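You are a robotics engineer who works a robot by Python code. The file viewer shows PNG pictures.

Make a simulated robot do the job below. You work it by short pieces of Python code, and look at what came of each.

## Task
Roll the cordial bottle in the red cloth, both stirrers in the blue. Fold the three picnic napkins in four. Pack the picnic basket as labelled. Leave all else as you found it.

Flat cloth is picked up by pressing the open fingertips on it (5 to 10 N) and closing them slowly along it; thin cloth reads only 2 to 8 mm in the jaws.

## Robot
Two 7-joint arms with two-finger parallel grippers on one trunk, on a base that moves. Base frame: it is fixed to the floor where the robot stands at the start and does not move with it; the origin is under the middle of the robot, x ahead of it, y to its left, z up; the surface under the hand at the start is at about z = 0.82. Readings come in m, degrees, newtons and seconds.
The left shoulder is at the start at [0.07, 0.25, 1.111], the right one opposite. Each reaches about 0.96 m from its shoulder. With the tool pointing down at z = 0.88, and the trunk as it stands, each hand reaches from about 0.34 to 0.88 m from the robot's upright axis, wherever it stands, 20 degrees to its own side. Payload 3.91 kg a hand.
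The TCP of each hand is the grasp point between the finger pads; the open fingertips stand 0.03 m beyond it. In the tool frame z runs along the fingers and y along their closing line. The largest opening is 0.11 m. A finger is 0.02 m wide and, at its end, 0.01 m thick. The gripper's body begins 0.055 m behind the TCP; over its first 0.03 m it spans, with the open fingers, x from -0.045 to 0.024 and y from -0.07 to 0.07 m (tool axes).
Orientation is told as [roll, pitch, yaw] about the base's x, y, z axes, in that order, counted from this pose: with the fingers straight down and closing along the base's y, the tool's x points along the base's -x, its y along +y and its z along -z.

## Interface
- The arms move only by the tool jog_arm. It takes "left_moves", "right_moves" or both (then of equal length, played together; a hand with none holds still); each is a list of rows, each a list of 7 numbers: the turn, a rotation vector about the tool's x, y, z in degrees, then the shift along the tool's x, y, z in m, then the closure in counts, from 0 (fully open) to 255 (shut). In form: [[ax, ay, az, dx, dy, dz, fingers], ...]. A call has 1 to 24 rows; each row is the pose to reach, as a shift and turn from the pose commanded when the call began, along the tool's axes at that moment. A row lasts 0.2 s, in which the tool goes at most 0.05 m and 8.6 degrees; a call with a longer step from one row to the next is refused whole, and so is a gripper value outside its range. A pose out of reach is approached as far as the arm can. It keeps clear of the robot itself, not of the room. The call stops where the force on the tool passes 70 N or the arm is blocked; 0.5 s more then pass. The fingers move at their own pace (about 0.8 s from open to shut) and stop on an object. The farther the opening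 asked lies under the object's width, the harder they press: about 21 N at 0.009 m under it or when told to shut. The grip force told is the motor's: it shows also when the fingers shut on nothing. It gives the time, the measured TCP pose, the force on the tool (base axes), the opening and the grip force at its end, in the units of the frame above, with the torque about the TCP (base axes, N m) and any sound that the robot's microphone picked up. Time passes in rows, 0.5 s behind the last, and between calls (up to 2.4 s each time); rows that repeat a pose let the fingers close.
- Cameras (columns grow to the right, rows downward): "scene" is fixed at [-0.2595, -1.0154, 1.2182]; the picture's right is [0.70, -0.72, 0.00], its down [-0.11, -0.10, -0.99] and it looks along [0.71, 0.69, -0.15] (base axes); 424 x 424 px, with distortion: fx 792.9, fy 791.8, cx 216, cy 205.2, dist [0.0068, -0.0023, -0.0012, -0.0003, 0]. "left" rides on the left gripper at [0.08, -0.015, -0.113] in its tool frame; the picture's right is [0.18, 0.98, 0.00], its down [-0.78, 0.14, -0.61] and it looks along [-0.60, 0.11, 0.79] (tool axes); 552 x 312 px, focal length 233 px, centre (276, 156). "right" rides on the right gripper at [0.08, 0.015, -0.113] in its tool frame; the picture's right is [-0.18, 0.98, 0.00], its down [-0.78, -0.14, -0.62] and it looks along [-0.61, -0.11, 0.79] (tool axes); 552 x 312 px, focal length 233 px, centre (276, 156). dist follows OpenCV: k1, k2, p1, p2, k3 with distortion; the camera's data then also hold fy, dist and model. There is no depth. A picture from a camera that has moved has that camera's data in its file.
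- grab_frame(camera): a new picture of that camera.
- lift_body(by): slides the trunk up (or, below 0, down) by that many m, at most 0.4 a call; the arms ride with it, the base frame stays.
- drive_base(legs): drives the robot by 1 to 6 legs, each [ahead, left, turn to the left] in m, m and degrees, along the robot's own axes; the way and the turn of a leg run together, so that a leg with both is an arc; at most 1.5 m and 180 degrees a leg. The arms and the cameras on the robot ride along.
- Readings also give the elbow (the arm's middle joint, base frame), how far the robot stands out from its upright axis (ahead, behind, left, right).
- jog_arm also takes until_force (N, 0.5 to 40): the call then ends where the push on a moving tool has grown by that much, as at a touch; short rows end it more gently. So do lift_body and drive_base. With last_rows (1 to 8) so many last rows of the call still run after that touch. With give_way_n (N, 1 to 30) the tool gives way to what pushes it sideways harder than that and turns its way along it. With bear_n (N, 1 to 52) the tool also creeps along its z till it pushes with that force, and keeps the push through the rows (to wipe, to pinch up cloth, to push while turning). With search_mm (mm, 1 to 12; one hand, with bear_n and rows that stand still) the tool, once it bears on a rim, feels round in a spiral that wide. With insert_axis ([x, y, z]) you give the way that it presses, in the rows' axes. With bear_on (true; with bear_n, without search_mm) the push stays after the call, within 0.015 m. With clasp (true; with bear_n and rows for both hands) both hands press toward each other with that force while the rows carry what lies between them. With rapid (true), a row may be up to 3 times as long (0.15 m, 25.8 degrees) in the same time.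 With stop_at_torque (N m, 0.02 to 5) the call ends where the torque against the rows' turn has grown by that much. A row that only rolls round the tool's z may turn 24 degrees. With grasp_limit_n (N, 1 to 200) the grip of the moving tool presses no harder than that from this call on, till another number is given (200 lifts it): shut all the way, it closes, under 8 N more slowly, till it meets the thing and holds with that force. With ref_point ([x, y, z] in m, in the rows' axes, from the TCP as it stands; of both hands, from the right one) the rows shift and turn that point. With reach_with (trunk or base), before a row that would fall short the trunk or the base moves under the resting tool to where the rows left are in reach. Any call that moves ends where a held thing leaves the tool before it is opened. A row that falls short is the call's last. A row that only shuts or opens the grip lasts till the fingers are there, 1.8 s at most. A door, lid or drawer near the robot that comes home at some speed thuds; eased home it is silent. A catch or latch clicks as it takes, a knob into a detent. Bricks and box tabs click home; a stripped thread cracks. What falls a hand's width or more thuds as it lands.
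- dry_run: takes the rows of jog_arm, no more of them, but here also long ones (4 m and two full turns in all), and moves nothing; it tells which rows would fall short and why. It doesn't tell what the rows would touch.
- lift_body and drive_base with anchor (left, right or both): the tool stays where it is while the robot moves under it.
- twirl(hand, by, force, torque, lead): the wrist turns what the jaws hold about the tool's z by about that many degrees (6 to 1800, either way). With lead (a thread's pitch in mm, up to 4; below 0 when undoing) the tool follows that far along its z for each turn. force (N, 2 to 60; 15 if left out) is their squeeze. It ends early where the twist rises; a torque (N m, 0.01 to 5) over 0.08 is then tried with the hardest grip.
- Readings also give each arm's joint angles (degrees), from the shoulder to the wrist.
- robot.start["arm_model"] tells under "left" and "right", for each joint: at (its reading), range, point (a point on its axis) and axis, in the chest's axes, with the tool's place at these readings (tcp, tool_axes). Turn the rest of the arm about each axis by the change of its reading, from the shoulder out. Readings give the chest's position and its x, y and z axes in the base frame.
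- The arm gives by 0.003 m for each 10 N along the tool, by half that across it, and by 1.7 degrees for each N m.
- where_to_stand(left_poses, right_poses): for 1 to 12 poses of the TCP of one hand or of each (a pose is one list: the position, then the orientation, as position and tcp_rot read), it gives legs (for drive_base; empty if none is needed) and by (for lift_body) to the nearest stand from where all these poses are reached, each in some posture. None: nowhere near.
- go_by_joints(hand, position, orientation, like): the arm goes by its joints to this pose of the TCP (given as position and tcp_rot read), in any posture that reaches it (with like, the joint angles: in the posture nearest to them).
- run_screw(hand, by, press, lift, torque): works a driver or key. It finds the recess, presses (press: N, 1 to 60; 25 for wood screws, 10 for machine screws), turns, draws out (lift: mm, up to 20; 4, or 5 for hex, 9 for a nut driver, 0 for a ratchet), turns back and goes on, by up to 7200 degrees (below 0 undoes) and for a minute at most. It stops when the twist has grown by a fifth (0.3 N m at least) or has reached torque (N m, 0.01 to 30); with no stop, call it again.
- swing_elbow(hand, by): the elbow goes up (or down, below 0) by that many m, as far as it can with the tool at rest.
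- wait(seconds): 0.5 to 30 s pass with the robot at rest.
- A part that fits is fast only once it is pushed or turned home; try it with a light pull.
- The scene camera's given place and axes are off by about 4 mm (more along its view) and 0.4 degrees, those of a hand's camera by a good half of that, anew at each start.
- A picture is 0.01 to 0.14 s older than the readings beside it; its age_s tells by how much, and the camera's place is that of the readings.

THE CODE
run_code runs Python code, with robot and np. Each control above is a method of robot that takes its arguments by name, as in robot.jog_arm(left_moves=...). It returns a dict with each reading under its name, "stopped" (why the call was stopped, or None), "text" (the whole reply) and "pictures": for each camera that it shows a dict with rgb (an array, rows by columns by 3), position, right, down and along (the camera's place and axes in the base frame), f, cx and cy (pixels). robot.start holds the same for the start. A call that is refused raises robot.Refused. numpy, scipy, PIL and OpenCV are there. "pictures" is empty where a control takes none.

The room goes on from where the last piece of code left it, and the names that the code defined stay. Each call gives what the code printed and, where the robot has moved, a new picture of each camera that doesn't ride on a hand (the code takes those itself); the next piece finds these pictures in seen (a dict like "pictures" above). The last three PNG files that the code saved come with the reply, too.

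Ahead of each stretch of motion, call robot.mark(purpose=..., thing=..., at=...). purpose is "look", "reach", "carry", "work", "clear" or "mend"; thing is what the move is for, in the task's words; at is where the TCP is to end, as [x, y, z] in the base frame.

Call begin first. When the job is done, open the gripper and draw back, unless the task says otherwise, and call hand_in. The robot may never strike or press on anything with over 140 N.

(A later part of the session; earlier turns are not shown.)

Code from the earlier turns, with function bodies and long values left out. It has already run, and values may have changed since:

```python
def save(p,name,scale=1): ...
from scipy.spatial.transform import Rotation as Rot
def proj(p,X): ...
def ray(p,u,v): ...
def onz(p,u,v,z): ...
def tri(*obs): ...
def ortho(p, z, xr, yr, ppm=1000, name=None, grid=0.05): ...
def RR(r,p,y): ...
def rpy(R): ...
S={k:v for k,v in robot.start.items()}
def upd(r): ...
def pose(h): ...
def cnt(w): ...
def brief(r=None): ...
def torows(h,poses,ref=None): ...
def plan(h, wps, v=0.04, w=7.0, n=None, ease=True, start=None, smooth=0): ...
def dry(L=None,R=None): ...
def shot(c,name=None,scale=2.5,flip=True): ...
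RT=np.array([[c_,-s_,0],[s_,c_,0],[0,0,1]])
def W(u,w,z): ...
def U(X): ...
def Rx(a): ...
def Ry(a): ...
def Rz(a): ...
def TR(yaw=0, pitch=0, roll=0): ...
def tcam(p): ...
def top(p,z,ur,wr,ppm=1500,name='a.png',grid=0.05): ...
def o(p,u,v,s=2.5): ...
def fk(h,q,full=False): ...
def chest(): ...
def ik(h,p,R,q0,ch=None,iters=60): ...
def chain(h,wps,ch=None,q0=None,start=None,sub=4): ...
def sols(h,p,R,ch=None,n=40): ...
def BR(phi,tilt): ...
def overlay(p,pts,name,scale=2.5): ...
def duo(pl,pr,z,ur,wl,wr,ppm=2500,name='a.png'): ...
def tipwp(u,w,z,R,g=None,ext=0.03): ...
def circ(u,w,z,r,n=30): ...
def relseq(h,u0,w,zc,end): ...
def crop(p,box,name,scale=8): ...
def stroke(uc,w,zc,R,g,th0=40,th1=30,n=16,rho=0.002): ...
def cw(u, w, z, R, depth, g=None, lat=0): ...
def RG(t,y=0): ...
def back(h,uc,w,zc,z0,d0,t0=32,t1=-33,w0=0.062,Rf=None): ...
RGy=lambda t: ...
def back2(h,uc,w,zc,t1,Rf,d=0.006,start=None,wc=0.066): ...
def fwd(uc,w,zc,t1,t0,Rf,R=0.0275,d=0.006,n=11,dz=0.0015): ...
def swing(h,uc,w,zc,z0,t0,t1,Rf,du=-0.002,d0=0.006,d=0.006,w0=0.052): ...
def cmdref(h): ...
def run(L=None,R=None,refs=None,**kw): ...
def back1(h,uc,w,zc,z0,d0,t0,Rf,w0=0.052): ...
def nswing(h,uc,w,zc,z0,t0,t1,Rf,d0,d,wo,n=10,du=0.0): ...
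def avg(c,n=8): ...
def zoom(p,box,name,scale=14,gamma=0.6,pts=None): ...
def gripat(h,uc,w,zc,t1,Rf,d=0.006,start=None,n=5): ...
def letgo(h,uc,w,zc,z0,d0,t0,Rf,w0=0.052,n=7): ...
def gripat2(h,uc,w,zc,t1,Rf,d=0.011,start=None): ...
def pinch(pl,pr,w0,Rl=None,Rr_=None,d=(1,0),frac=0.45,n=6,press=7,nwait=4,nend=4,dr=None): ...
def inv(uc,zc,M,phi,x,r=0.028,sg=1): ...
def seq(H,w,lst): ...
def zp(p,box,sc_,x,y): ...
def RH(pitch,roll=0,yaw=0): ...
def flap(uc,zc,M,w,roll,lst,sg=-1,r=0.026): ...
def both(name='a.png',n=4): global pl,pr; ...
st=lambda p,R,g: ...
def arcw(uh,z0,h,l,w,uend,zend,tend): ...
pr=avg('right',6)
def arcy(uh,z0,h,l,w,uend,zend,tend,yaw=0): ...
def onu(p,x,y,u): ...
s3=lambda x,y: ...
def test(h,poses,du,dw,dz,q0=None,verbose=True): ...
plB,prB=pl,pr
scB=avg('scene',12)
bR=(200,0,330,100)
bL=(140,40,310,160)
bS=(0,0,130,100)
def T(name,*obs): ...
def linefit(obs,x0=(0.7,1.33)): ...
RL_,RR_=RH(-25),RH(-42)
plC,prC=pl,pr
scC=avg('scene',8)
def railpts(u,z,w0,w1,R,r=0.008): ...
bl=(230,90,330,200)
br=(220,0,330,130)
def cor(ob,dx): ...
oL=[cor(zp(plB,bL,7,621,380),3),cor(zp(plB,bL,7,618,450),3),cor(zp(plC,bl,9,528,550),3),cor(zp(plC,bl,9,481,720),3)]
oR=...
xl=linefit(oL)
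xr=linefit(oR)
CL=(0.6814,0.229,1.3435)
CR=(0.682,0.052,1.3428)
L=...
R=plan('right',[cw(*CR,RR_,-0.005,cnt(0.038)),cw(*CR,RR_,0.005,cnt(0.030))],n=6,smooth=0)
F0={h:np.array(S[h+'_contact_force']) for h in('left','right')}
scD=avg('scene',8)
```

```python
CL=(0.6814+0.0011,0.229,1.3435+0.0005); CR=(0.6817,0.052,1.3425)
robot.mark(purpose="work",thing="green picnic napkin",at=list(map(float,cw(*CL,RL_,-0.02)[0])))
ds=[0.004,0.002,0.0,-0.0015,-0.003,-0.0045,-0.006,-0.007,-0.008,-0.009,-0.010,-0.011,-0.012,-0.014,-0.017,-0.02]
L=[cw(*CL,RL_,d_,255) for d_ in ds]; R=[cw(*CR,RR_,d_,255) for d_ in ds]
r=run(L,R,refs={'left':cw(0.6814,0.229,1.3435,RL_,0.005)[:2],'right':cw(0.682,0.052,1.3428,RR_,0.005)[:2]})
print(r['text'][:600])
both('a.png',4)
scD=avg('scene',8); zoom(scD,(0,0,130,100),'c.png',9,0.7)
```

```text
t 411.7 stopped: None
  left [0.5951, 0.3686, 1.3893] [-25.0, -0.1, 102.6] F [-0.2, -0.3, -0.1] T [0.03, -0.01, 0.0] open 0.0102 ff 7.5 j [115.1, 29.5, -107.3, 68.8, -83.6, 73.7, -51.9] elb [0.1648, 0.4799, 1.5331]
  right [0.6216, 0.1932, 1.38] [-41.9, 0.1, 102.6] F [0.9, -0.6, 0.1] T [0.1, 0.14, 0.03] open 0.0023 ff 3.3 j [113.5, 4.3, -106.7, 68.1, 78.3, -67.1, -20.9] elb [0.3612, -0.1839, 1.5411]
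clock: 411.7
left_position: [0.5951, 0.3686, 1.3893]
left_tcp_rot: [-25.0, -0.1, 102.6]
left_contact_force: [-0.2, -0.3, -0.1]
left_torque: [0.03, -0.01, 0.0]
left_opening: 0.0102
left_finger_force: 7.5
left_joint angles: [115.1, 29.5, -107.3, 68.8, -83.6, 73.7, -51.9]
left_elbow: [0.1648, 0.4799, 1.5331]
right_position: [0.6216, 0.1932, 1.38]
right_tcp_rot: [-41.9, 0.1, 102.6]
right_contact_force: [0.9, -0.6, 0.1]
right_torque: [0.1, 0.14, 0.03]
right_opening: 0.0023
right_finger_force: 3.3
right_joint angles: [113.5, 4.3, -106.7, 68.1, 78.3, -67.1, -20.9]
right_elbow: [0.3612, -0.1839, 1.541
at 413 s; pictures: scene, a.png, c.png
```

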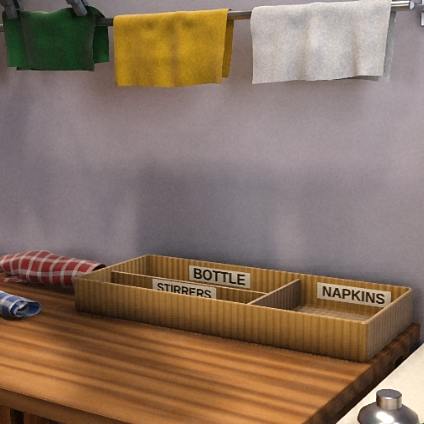

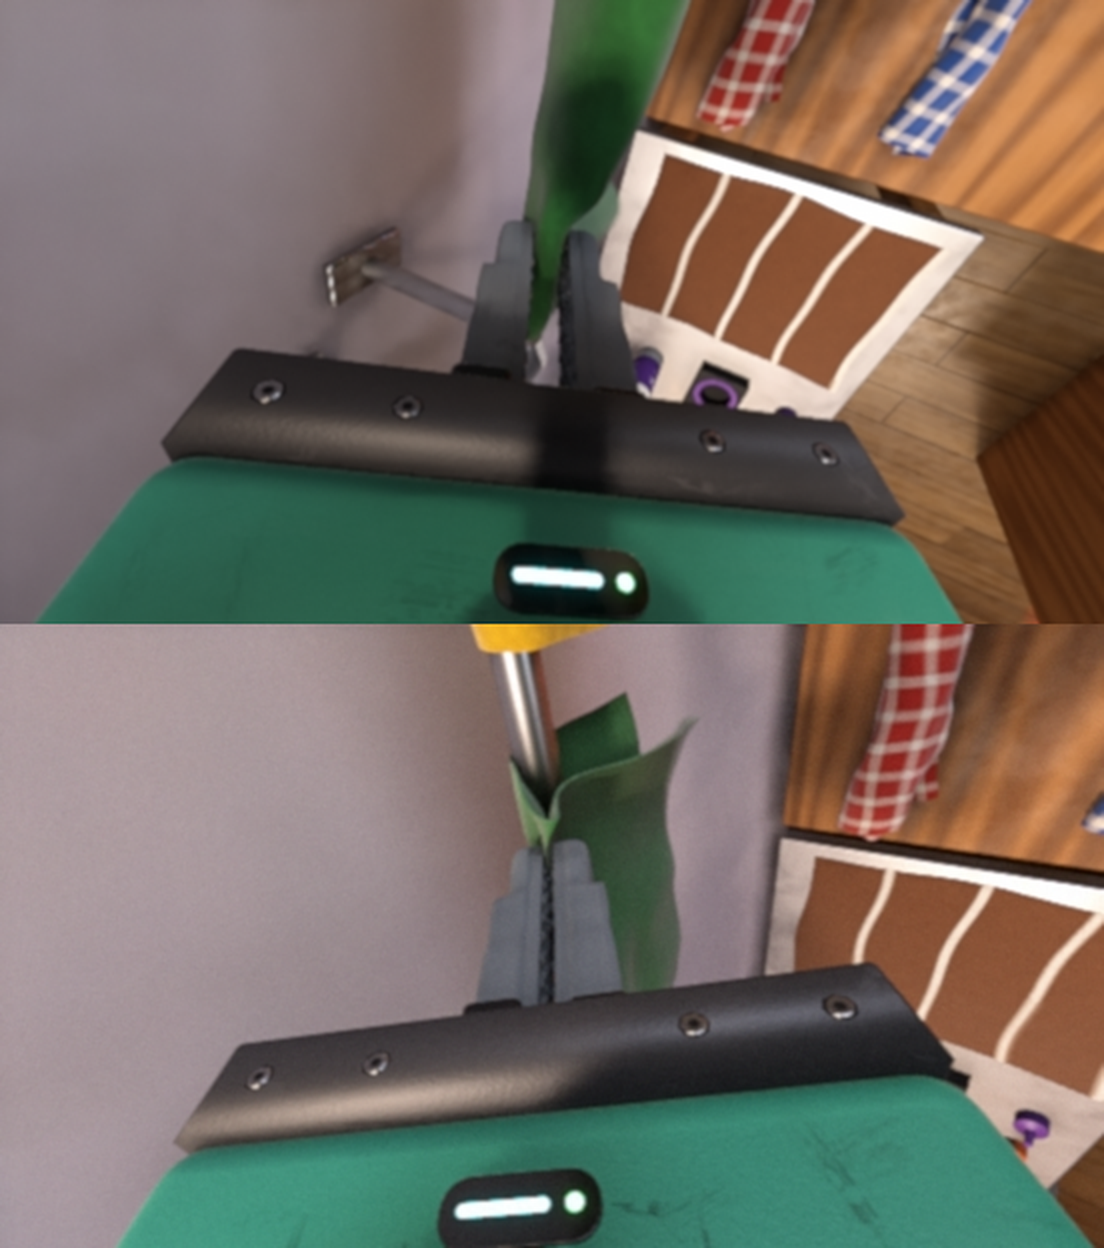

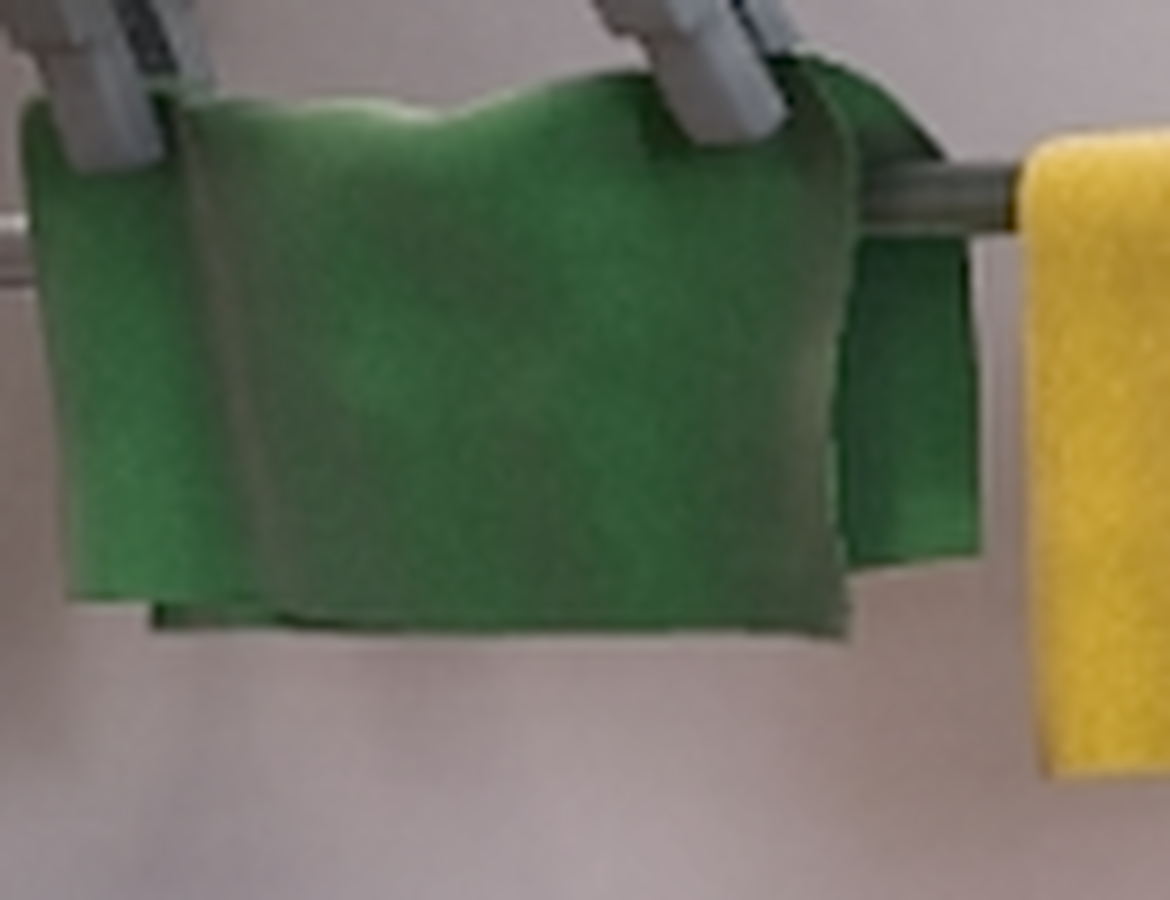

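```python
ds=[-0.021,-0.022,-0.024,-0.028,-0.034]
L=[cw(*CL,RL_,d_,255) for d_ in ds]; R=[cw(*CR,RR_,d_,255) for d_ in ds]
r=run(L,R,grasp_limit_n=200)
both('a.png',4)
scD=avg('scene',8); zoom(scD,(0,0,130,100),'c.png',9,0.7)
```

```text
t 414.1 stopped: None
  left [0.5894, 0.367, 1.4019] [-24.8, 0.0, 102.5] F [-0.2, -0.3, 0.0] T [0.04, 0.01, 0.01] open 0.0089 ff 21.6 j [116.1, 29.8, -106.8, 69.3, -83.1, 75.0, -51.9] elb [0.161, 0.4809, 1.5382]
  right [0.612, 0.1904, 1.3897] [-42.2, -0.1, 102.6] F [0.8, -0.8, 0.3] T [0.12, 0.13, 0.05] open 0.002 ff 20.7 j [114.6, 5.1, -106.2, 70.2, 78.2, -67.9, -19.6] elb [0.3602, -0.1901, 1.548]
at 415 s; pictures: scene, a.png, c.png
```

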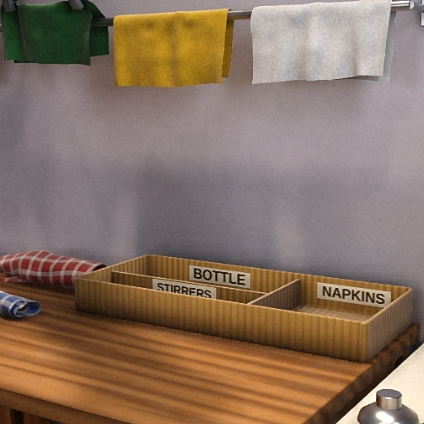

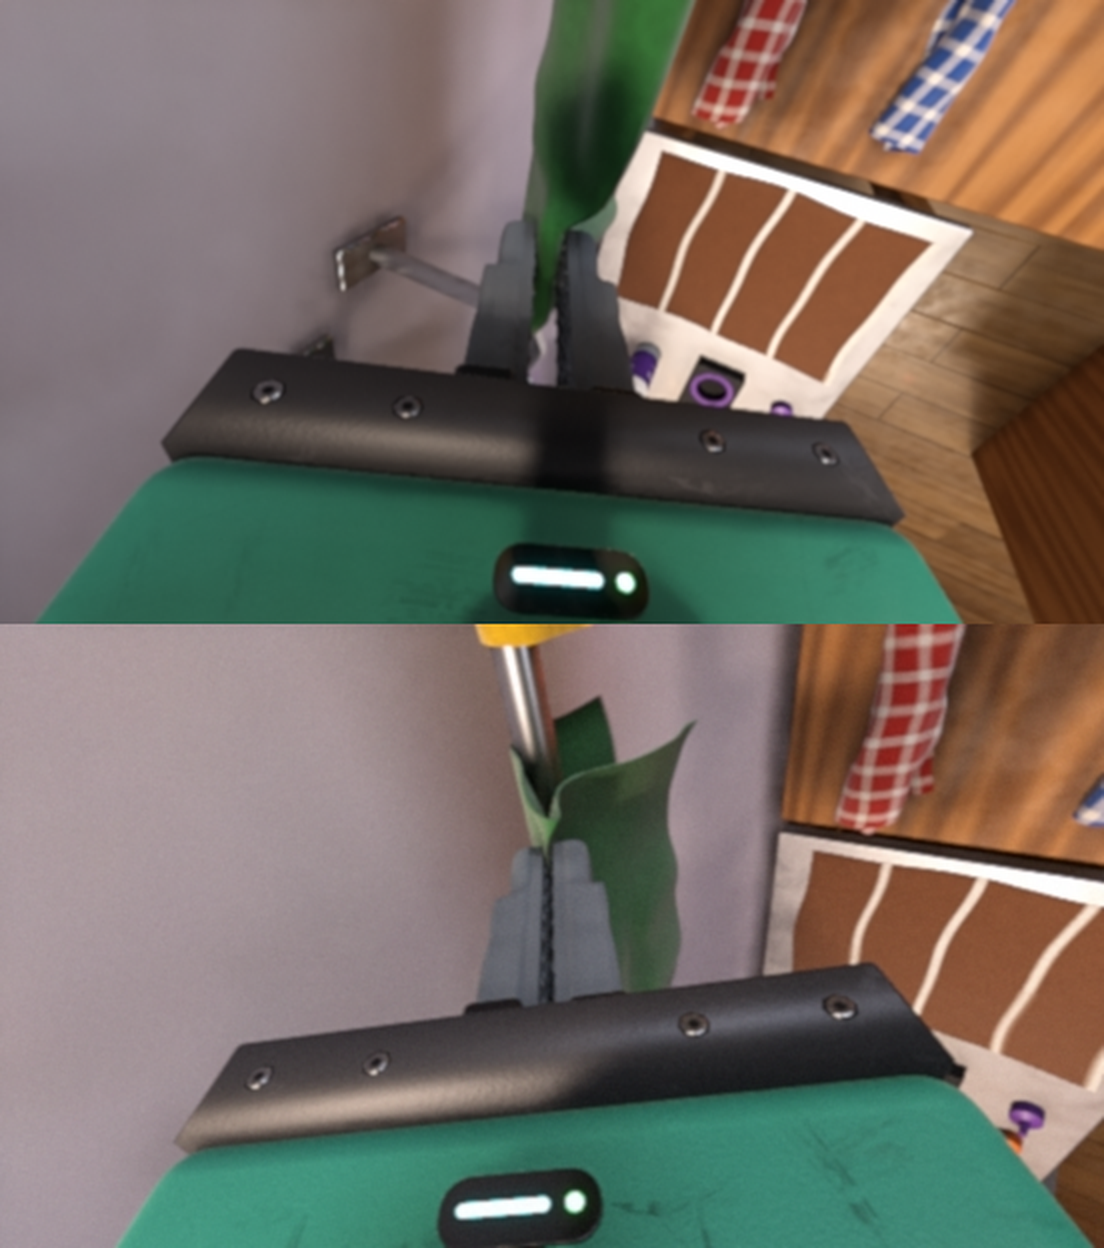

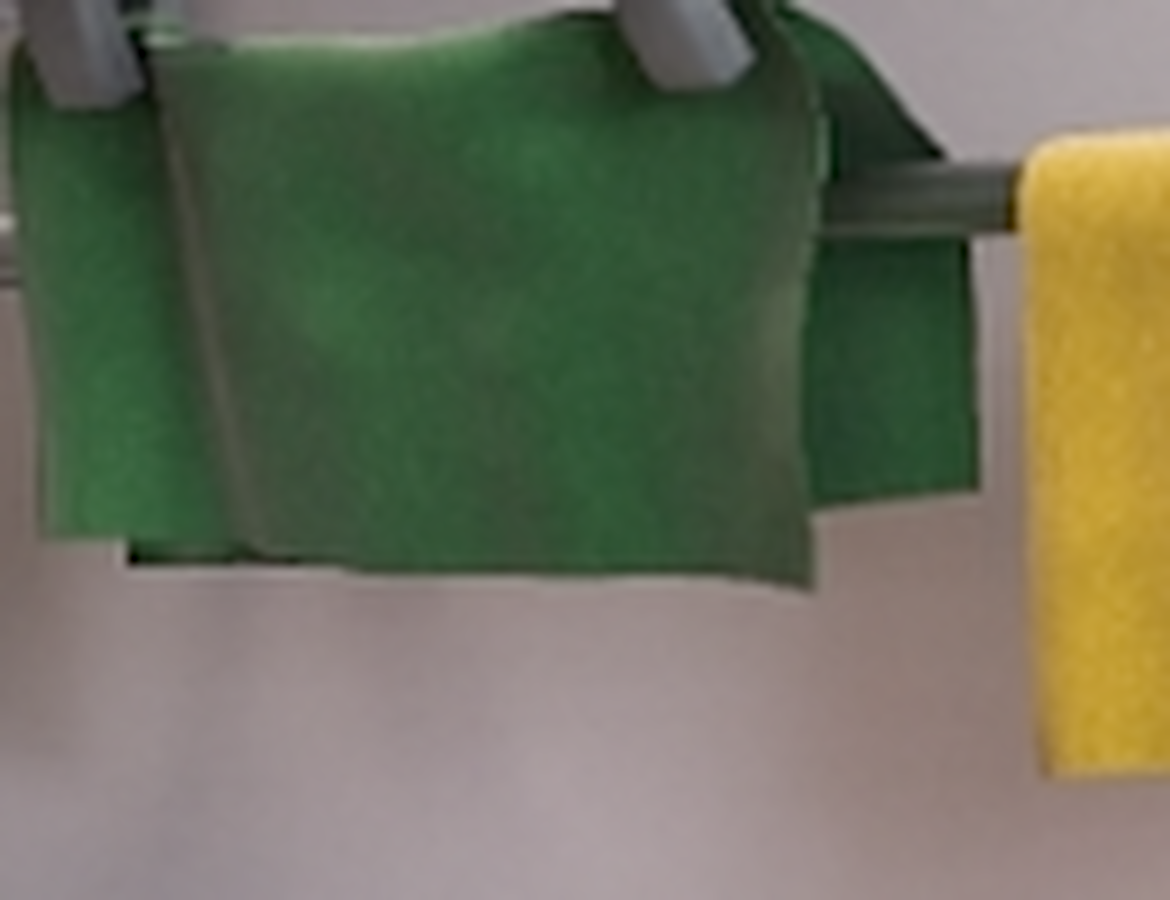

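```python
def tips(h): 
    P,Rm=pose(h); return U(P+0.03*Rm[:,2])
print(tips('left'),tips('right'))
robot.mark(purpose="carry",thing="green picnic napkin",at=list(map(float,tipwp(0.50,0.2305,1.33,RH(-28))[0])))
def offrail(w,t0): return [tipwp(0.648,w,1.415,RH(0.5*(t0-28)),255),tipwp(0.615,w,1.448,RH(-28),255),tipwp(0.565,w,1.452,RH(-28),255),tipwp(0.52,w,1.41,RH(-28),255),tipwp(0.50,w,1.33,RH(-28),255)]
L=plan('left',offrail(0.2305,-25),v=0.022,n=15,smooth=1); R=plan('right',offrail(0.0505,-42),v=0.022,n=15,smooth=1)
print([round(float(np.linalg.norm((a[0]+0.03*a[1][:,2])-(b[0]+0.03*b[1][:,2]))),4) for a,b in zip(L,R)])
d=dry(L,R)
if 'every row' in d['text']:
    run(L,R); both('a.png',4)
```

```text
[0.6682 0.2284 1.3747] [0.659  0.0512 1.3675]
[0.1782, 0.1791, 0.1798, 0.18, 0.18, 0.18, 0.18, 0.18, 0.18, 0.18, 0.18, 0.18, 0.18, 0.18, 0.18]
every row is in reach
t 418.4 stopped: None
  left [0.4233, 0.3321, 1.3561] [-28.1, 0.0, 102.8] F [-0.4, -0.5, -0.2] T [0.04, -0.02, 0.01] open 0.0089 ff 21.0 j [124.4, 47.4, -111.7, 110.7, -92.2, 72.5, -27.2] elb [0.0571, 0.559, 1.54]
  right [0.4631, 0.1557, 1.357] [-27.9, -0.3, 103.1] F [0.8, -0.1, 0.4] T [0.05, 0.13, -0.01] open 0.002 ff 21.1 j [118.3, 11.3, -103.0, 93.8, 89.3, -76.7, -7.4] elb [0.3541, -0.2361, 1.5691]
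at 419 s; pictures: scene, a.png
```

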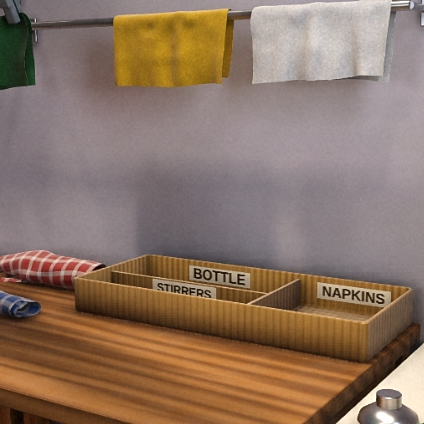

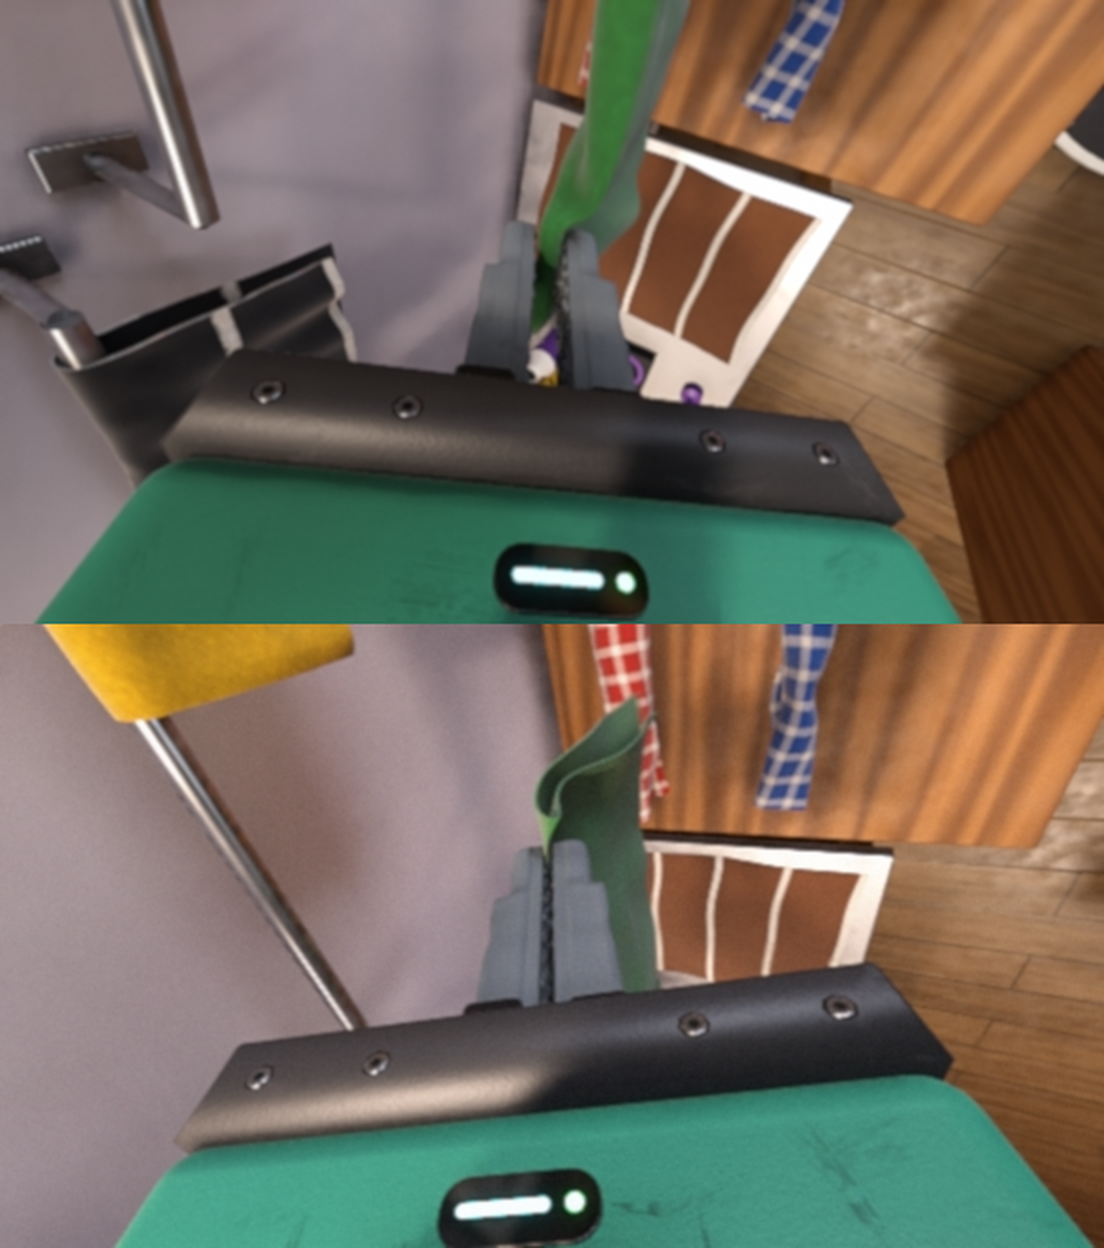

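```python
robot.mark(purpose="carry",thing="green picnic napkin",at=list(map(float,tipwp(0.50,-0.045,0.965,RH(-25))[0])))
r=upd(robot.drive_base(legs=[[0,-0.22,0]])); brief(r); print(S['robot x, y, heading'],U(np.array(S['robot x, y, heading'][:2]+[0])),S['stands out'],S['chest position'])
tl,tr=tips('left'),tips('right'); print(tl,tr,np.linalg.norm(tl-tr))
sc=avg('scene',8); zoom(sc,(0,0,212,130),'c.png',5,0.7)
both('a.png',4)
```

```text
t 421.4 stopped: None
  left [0.4707, 0.1248, 1.3563] [-28.1, -0.1, 103.0] F [-0.3, -0.7, 0.1] T [0.06, 0.01, 0.03] open 0.0089 ff 20.5 j [124.4, 47.4, -111.7, 110.7, -92.3, 72.5, -27.2] elb [0.1039, 0.3529, 1.54]
  right [0.5102, -0.0508, 1.3568] [-27.9, -0.2, 102.7] F [0.9, -0.2, 0.5] T [0.03, 0.16, 0.01] open 0.002 ff 20.8 j [118.3, 11.1, -103.1, 93.6, 89.3, -76.9, -7.1] elb [0.4021, -0.4401, 1.5701]
[-0.0742, -0.235, 12.8] [-0.124  -0.2129  0.    ] [0.64, 0.29, 0.61, 0.38] [-0.0722, -0.2334, 1.3855]
[0.5008 0.0184 1.3298] [ 0.5006 -0.1616  1.3303] 0.18001605590258954
at 422 s; pictures: scene, c.png, a.png
```

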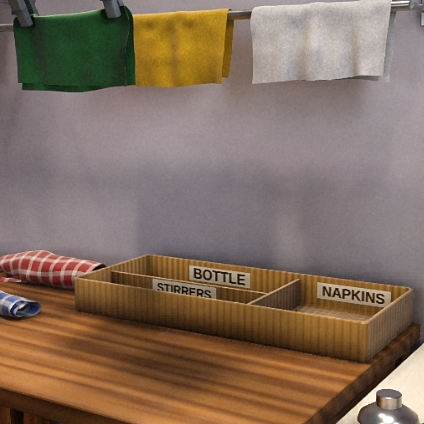

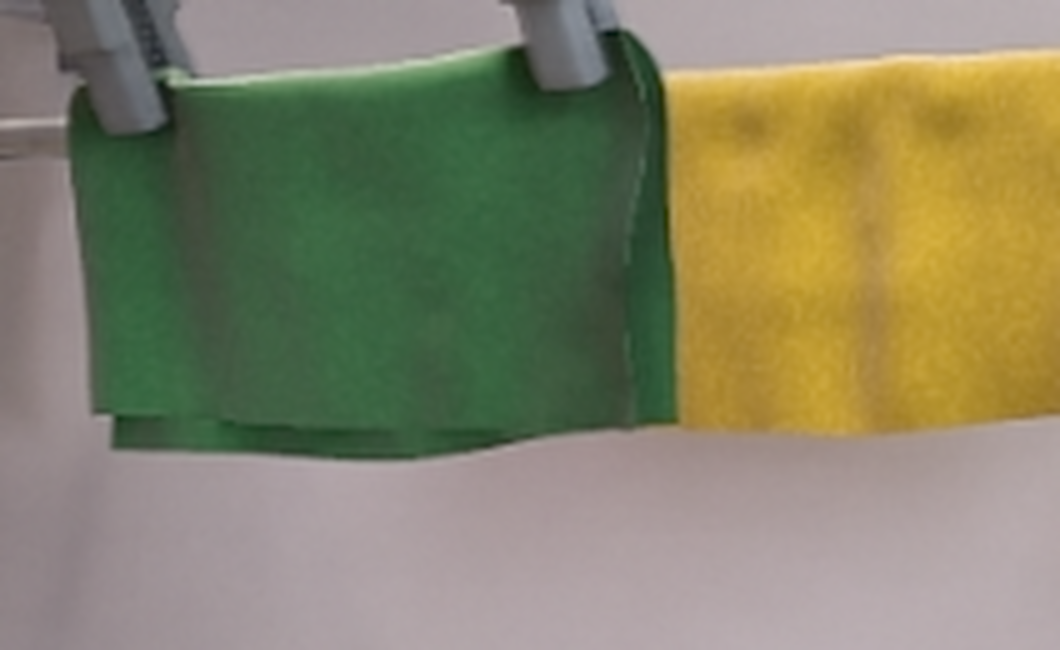

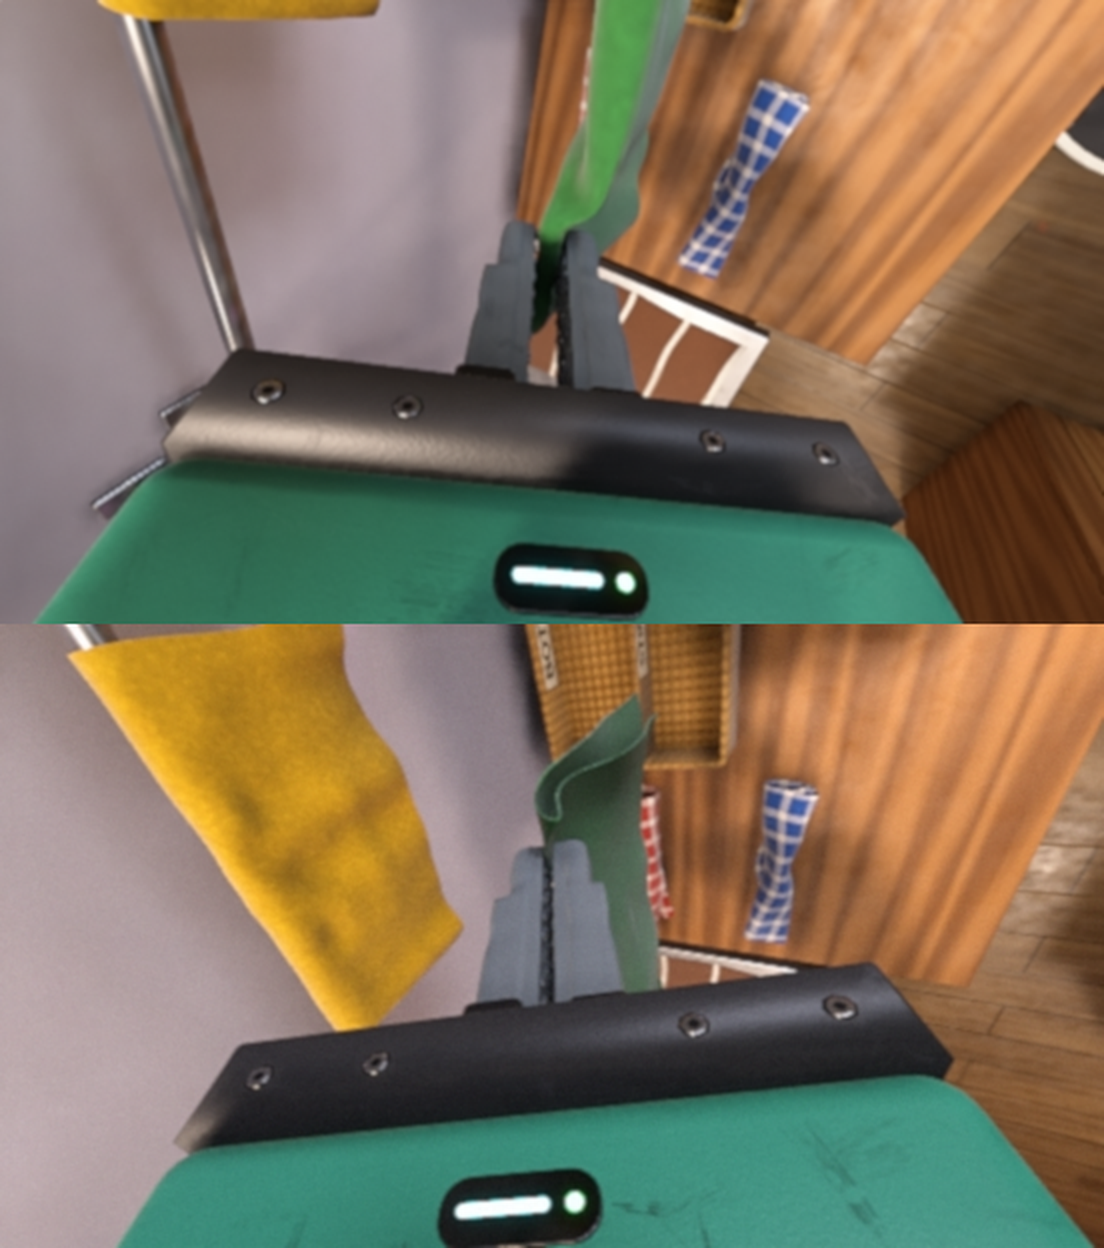

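```python
def laypath(w,zt,u0=0.497,u1=0.372,tend=-32):
    return [tipwp(u0,w,zt+0.15,RH(-22),255),tipwp(u0-0.006,w,zt+0.117,RH(-22),255)],[tipwp(u0-0.03,w,zt+0.094,RH(-23),255),tipwp(u1+0.035,w,zt+0.036,RH(-28),255),tipwp(u1+0.008,w,zt+0.015,RH(tend),255),tipwp(u1,w,zt+0.012,RH(tend),255)]
def laydown(wl,wr,zl=0.842,zr=0.839,dl=0.0,**k):
    out=[]
    for h,w,zt in(('left',wl,zl+dl),('right',wr,zr)):
        a,b=laypath(w,zt,**k)
        A=plan(h,a,n=13,smooth=0); B=plan(h,b,n=11,start=A[-1],smooth=1)
        out.append(A+B)
    return out
robot.mark(purpose="carry",thing="green picnic napkin",at=list(map(float,tipwp(0.372,-0.045,0.856,RH(-32))[0])))
L,R=laydown(-0.045,-0.225,dl=0.002)
print([round(float(np.linalg.norm(a[0]-b[0])),3) for a,b in zip(L[1:],L[:-1])])
d=dry(L,R)
cp,cR=chest(); test('left',[(a,b) for a,b,c in L[3::4]],0,0,0); test('right',[(a,b) for a,b,c in R[3::4]],0,0,0)
```

```text
[0.032, 0.032, 0.032, 0.032, 0.032, 0.032, 0.032, 0.032, 0.032, 0.032, 0.023, 0.01, 0.011, 0.015, 0.017, 0.017, 0.017, 0.017, 0.017, 0.017, 0.016, 0.012, 0.007]
every row is in reach
   left [ 0.486 -0.003  1.243] err 0.000 0.0 [ 102.   47. -101.  112. -107.   75.  -21.] [0.22 0.32 1.44]
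   left [ 0.486 -0.027  1.116] err 0.000 0.0 [  86.   43. -100.  109. -120.   71.  -17.] [0.25 0.3  1.36]
   left [ 0.481 -0.045  0.998] err 0.000 0.0 [  74.   38. -101.  101. -130.   65.  -15.] [0.26 0.27 1.29]
   left [ 0.448 -0.045  0.959] err 0.000 0.0 [  69.   39. -102.  104. -138.   65.   -9.] [0.24 0.28 1.26]
   left [ 0.398 -0.045  0.911] err 0.000 0.0 [  63.   40. -106.  108. -153.   65.    1.] [0.22 0.28 1.23]
   left [ 0.356 -0.045  0.881] err 0.005 1.6 [  61.   39. -114.  111. -164.   66.   12.] [0.22 0.28 1.22]
   right [ 0.486 -0.183  1.242] err 0.000 0.0 [ 103.   15. -101.   98.   75.  -78.   -4.] [ 0.33 -0.54  1.47]
   right [ 0.486 -0.207  1.113] err 0.000 0.0 [  86.   18. -100.   98.   61.  -77.   -4.] [ 0.33 -0.56  1.36]
   right [ 0.482 -0.225  0.994] err 0.000 0.0 [ 70.  19. -97.  92.  48. -74.  -8.] [ 0.31 -0.57  1.25]
   right [ 0.448 -0.225  0.954] err 0.000 0.0 [ 62.  20. -94.  95.  39. -76.  -6.] [ 0.28 -0.58  1.21]
   right [ 0.398 -0.225  0.906] err 0.000 0.0 [ 53.  21. -94.  99.  24. -77.  -2.] [ 0.25 -0.58  1.15]
   right [ 0.356 -0.225  0.876] err 0.000 0.0 [ 44.  21. -92. 101.  11. -79.   0.] [ 0.21 -0.59  1.11]
at 422 s; pictures: scene
```

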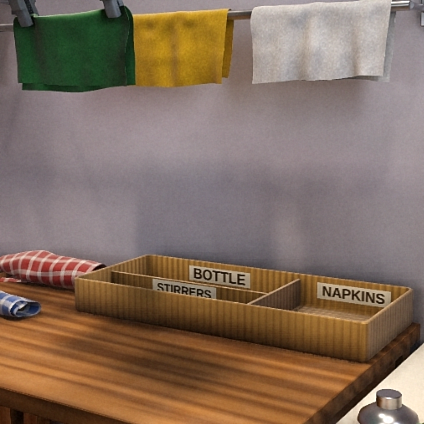

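```python
L,R=laydown(-0.045,-0.225,dl=0.002,tend=-28)
run(L,R); print(tips('left'),tips('right'))
both('a.png',4)
sc=avg('scene',8); zoom(sc,(0,270,160,390),'c.png',7,0.7)
```

```text
t 427.0 stopped: None
  left [0.3582, 0.0357, 0.8822] [-28.0, 0.0, 102.8] F [-0.1, -0.3, 0.3] T [0.02, 0.05, -0.01] open 0.0089 ff 21.2 j [72.7, 34.2, -126.6, 110.6, -158.4, 61.0, 20.3] elb [0.1988, 0.303, 1.2729]
  right [0.3985, -0.1395, 0.8777] [-28.0, 0.1, 102.8] F [0.9, -0.4, 0.4] T [0.08, 0.15, 0.02] open 0.002 ff 21.4 j [73.2, 11.4, -126.6, 100.6, 32.0, -66.8, 28.1] elb [0.4269, -0.4388, 1.2601]
[ 0.3714 -0.0439  0.8557] [ 0.3722 -0.2237  0.8512]
at 427 s; pictures: scene, a.png, c.png
```

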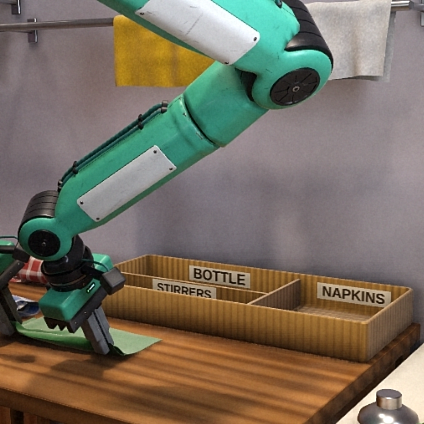

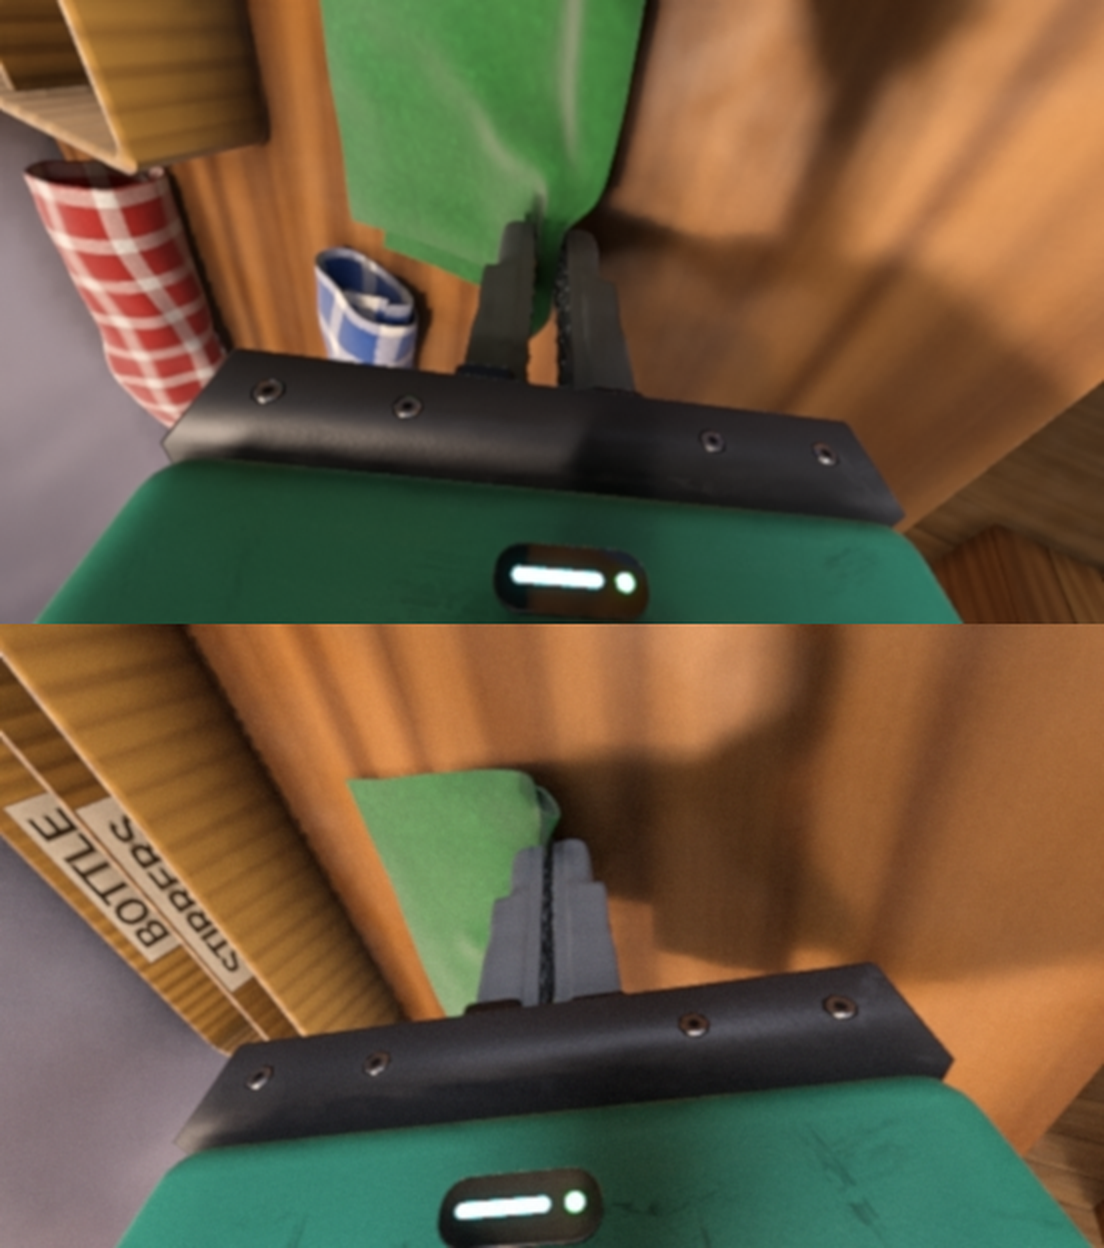

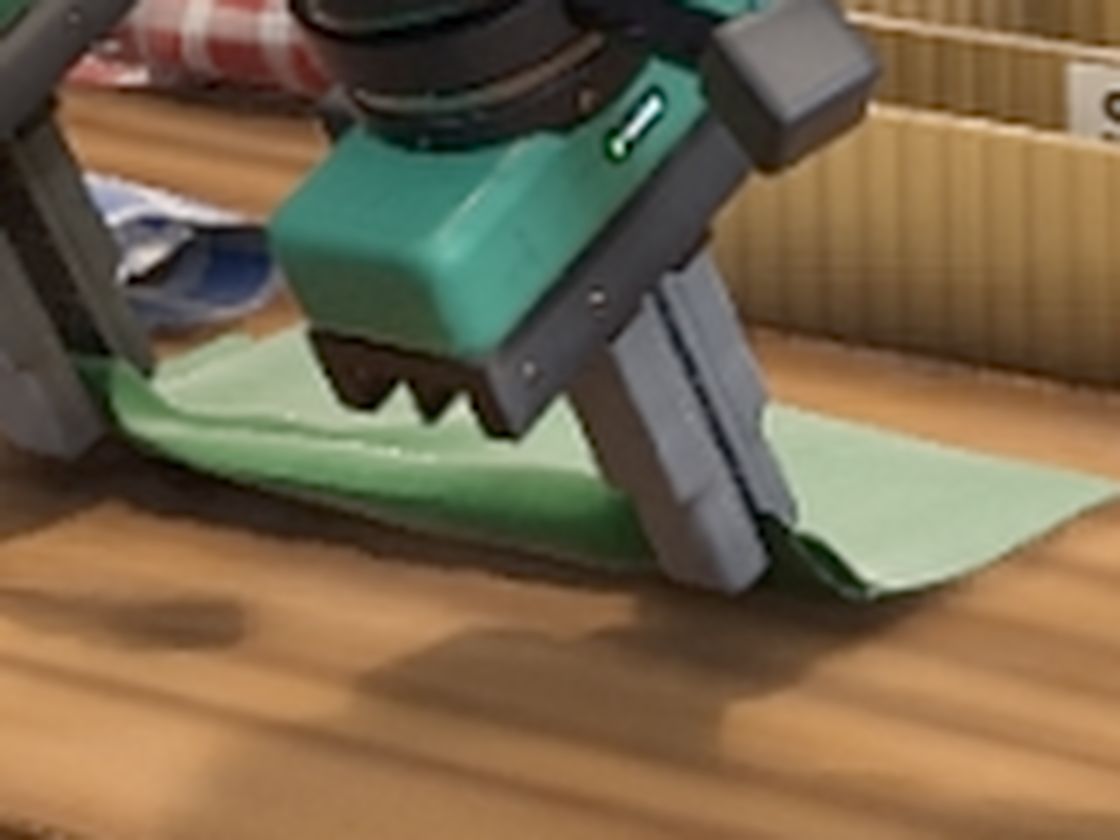

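```python
Ra=RH(-28)
robot.mark(purpose="clear",thing="green picnic napkin",at=list(map(float,W(0.42,-0.225,0.95))))
run([tipwp(0.371,-0.044,0.856,Ra,cnt(0.020))],[tipwp(0.372,-0.224,0.8512,Ra,cnt(0.013))],quiet=True)
L=plan('left',[tipwp(0.355,-0.044,0.872,Ra,cnt(0.022)),tipwp(0.36,-0.03,0.90,RH(-22),cnt(0.025)),(W(0.42,0.06,1.02),RH(-20),cnt(0.035))],n=16,smooth=1)
Rw=[tipwp(0.352,-0.224,0.868,Ra,cnt(0.016)),tipwp(0.36,-0.224,0.895,RH(-22,0,-8),cnt(0.02)),(W(0.42,-0.225,0.95),TR(0),cnt(0.034))]
R=plan('right',Rw,n=16,v=0.02,smooth=1)
d=dry(L,R)
print([round(float(np.degrees(Rot.from_matrix(a[1].T@b[1]).magnitude())),1) for a,b in zip(R[1:],R[:-1])])
```

```text
every row is in reach
[2.0, 6.7, 6.9, 7.1, 7.1, 7.1, 7.1, 7.1, 7.1, 7.1, 7.1, 7.1, 7.1, 5.0, 2.1]
at 428 s; pictures: scene
```

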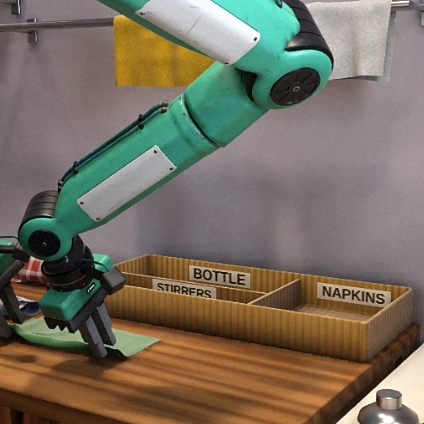

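```python
run(L,R)
both('a.png',6)
top(pr,0.841,(0.32,0.54),(-0.32,0.04),2500,'b.png',0.02)
sc=avg('scene',8); zoom(sc,(0,270,180,390),'c.png',6,0.7)
```

```text
t 431.6 stopped: None
  left [0.3961, 0.1515, 1.0197] [-20.1, 0.3, 102.5] F [0.0, -0.4, -0.3] T [0.05, 0.0, 0.01] open 0.035 ff 0.0 j [91.4, 52.3, -122.4, 114.8, -126.0, 54.6, -12.7] elb [0.1169, 0.381, 1.382]
  right [0.4595, -0.1272, 0.9495] [0.3, 0.0, 12.6] F [0.6, -0.2, 0.1] T [0.03, 0.08, 0.0] open 0.0337 ff 0.0 j [67.4, 18.4, -96.5, 88.4, 68.3, -76.0, 74.3] elb [0.4169, -0.4872, 1.236]
at 432 s; pictures: scene, a.png, b.png, c.png
```

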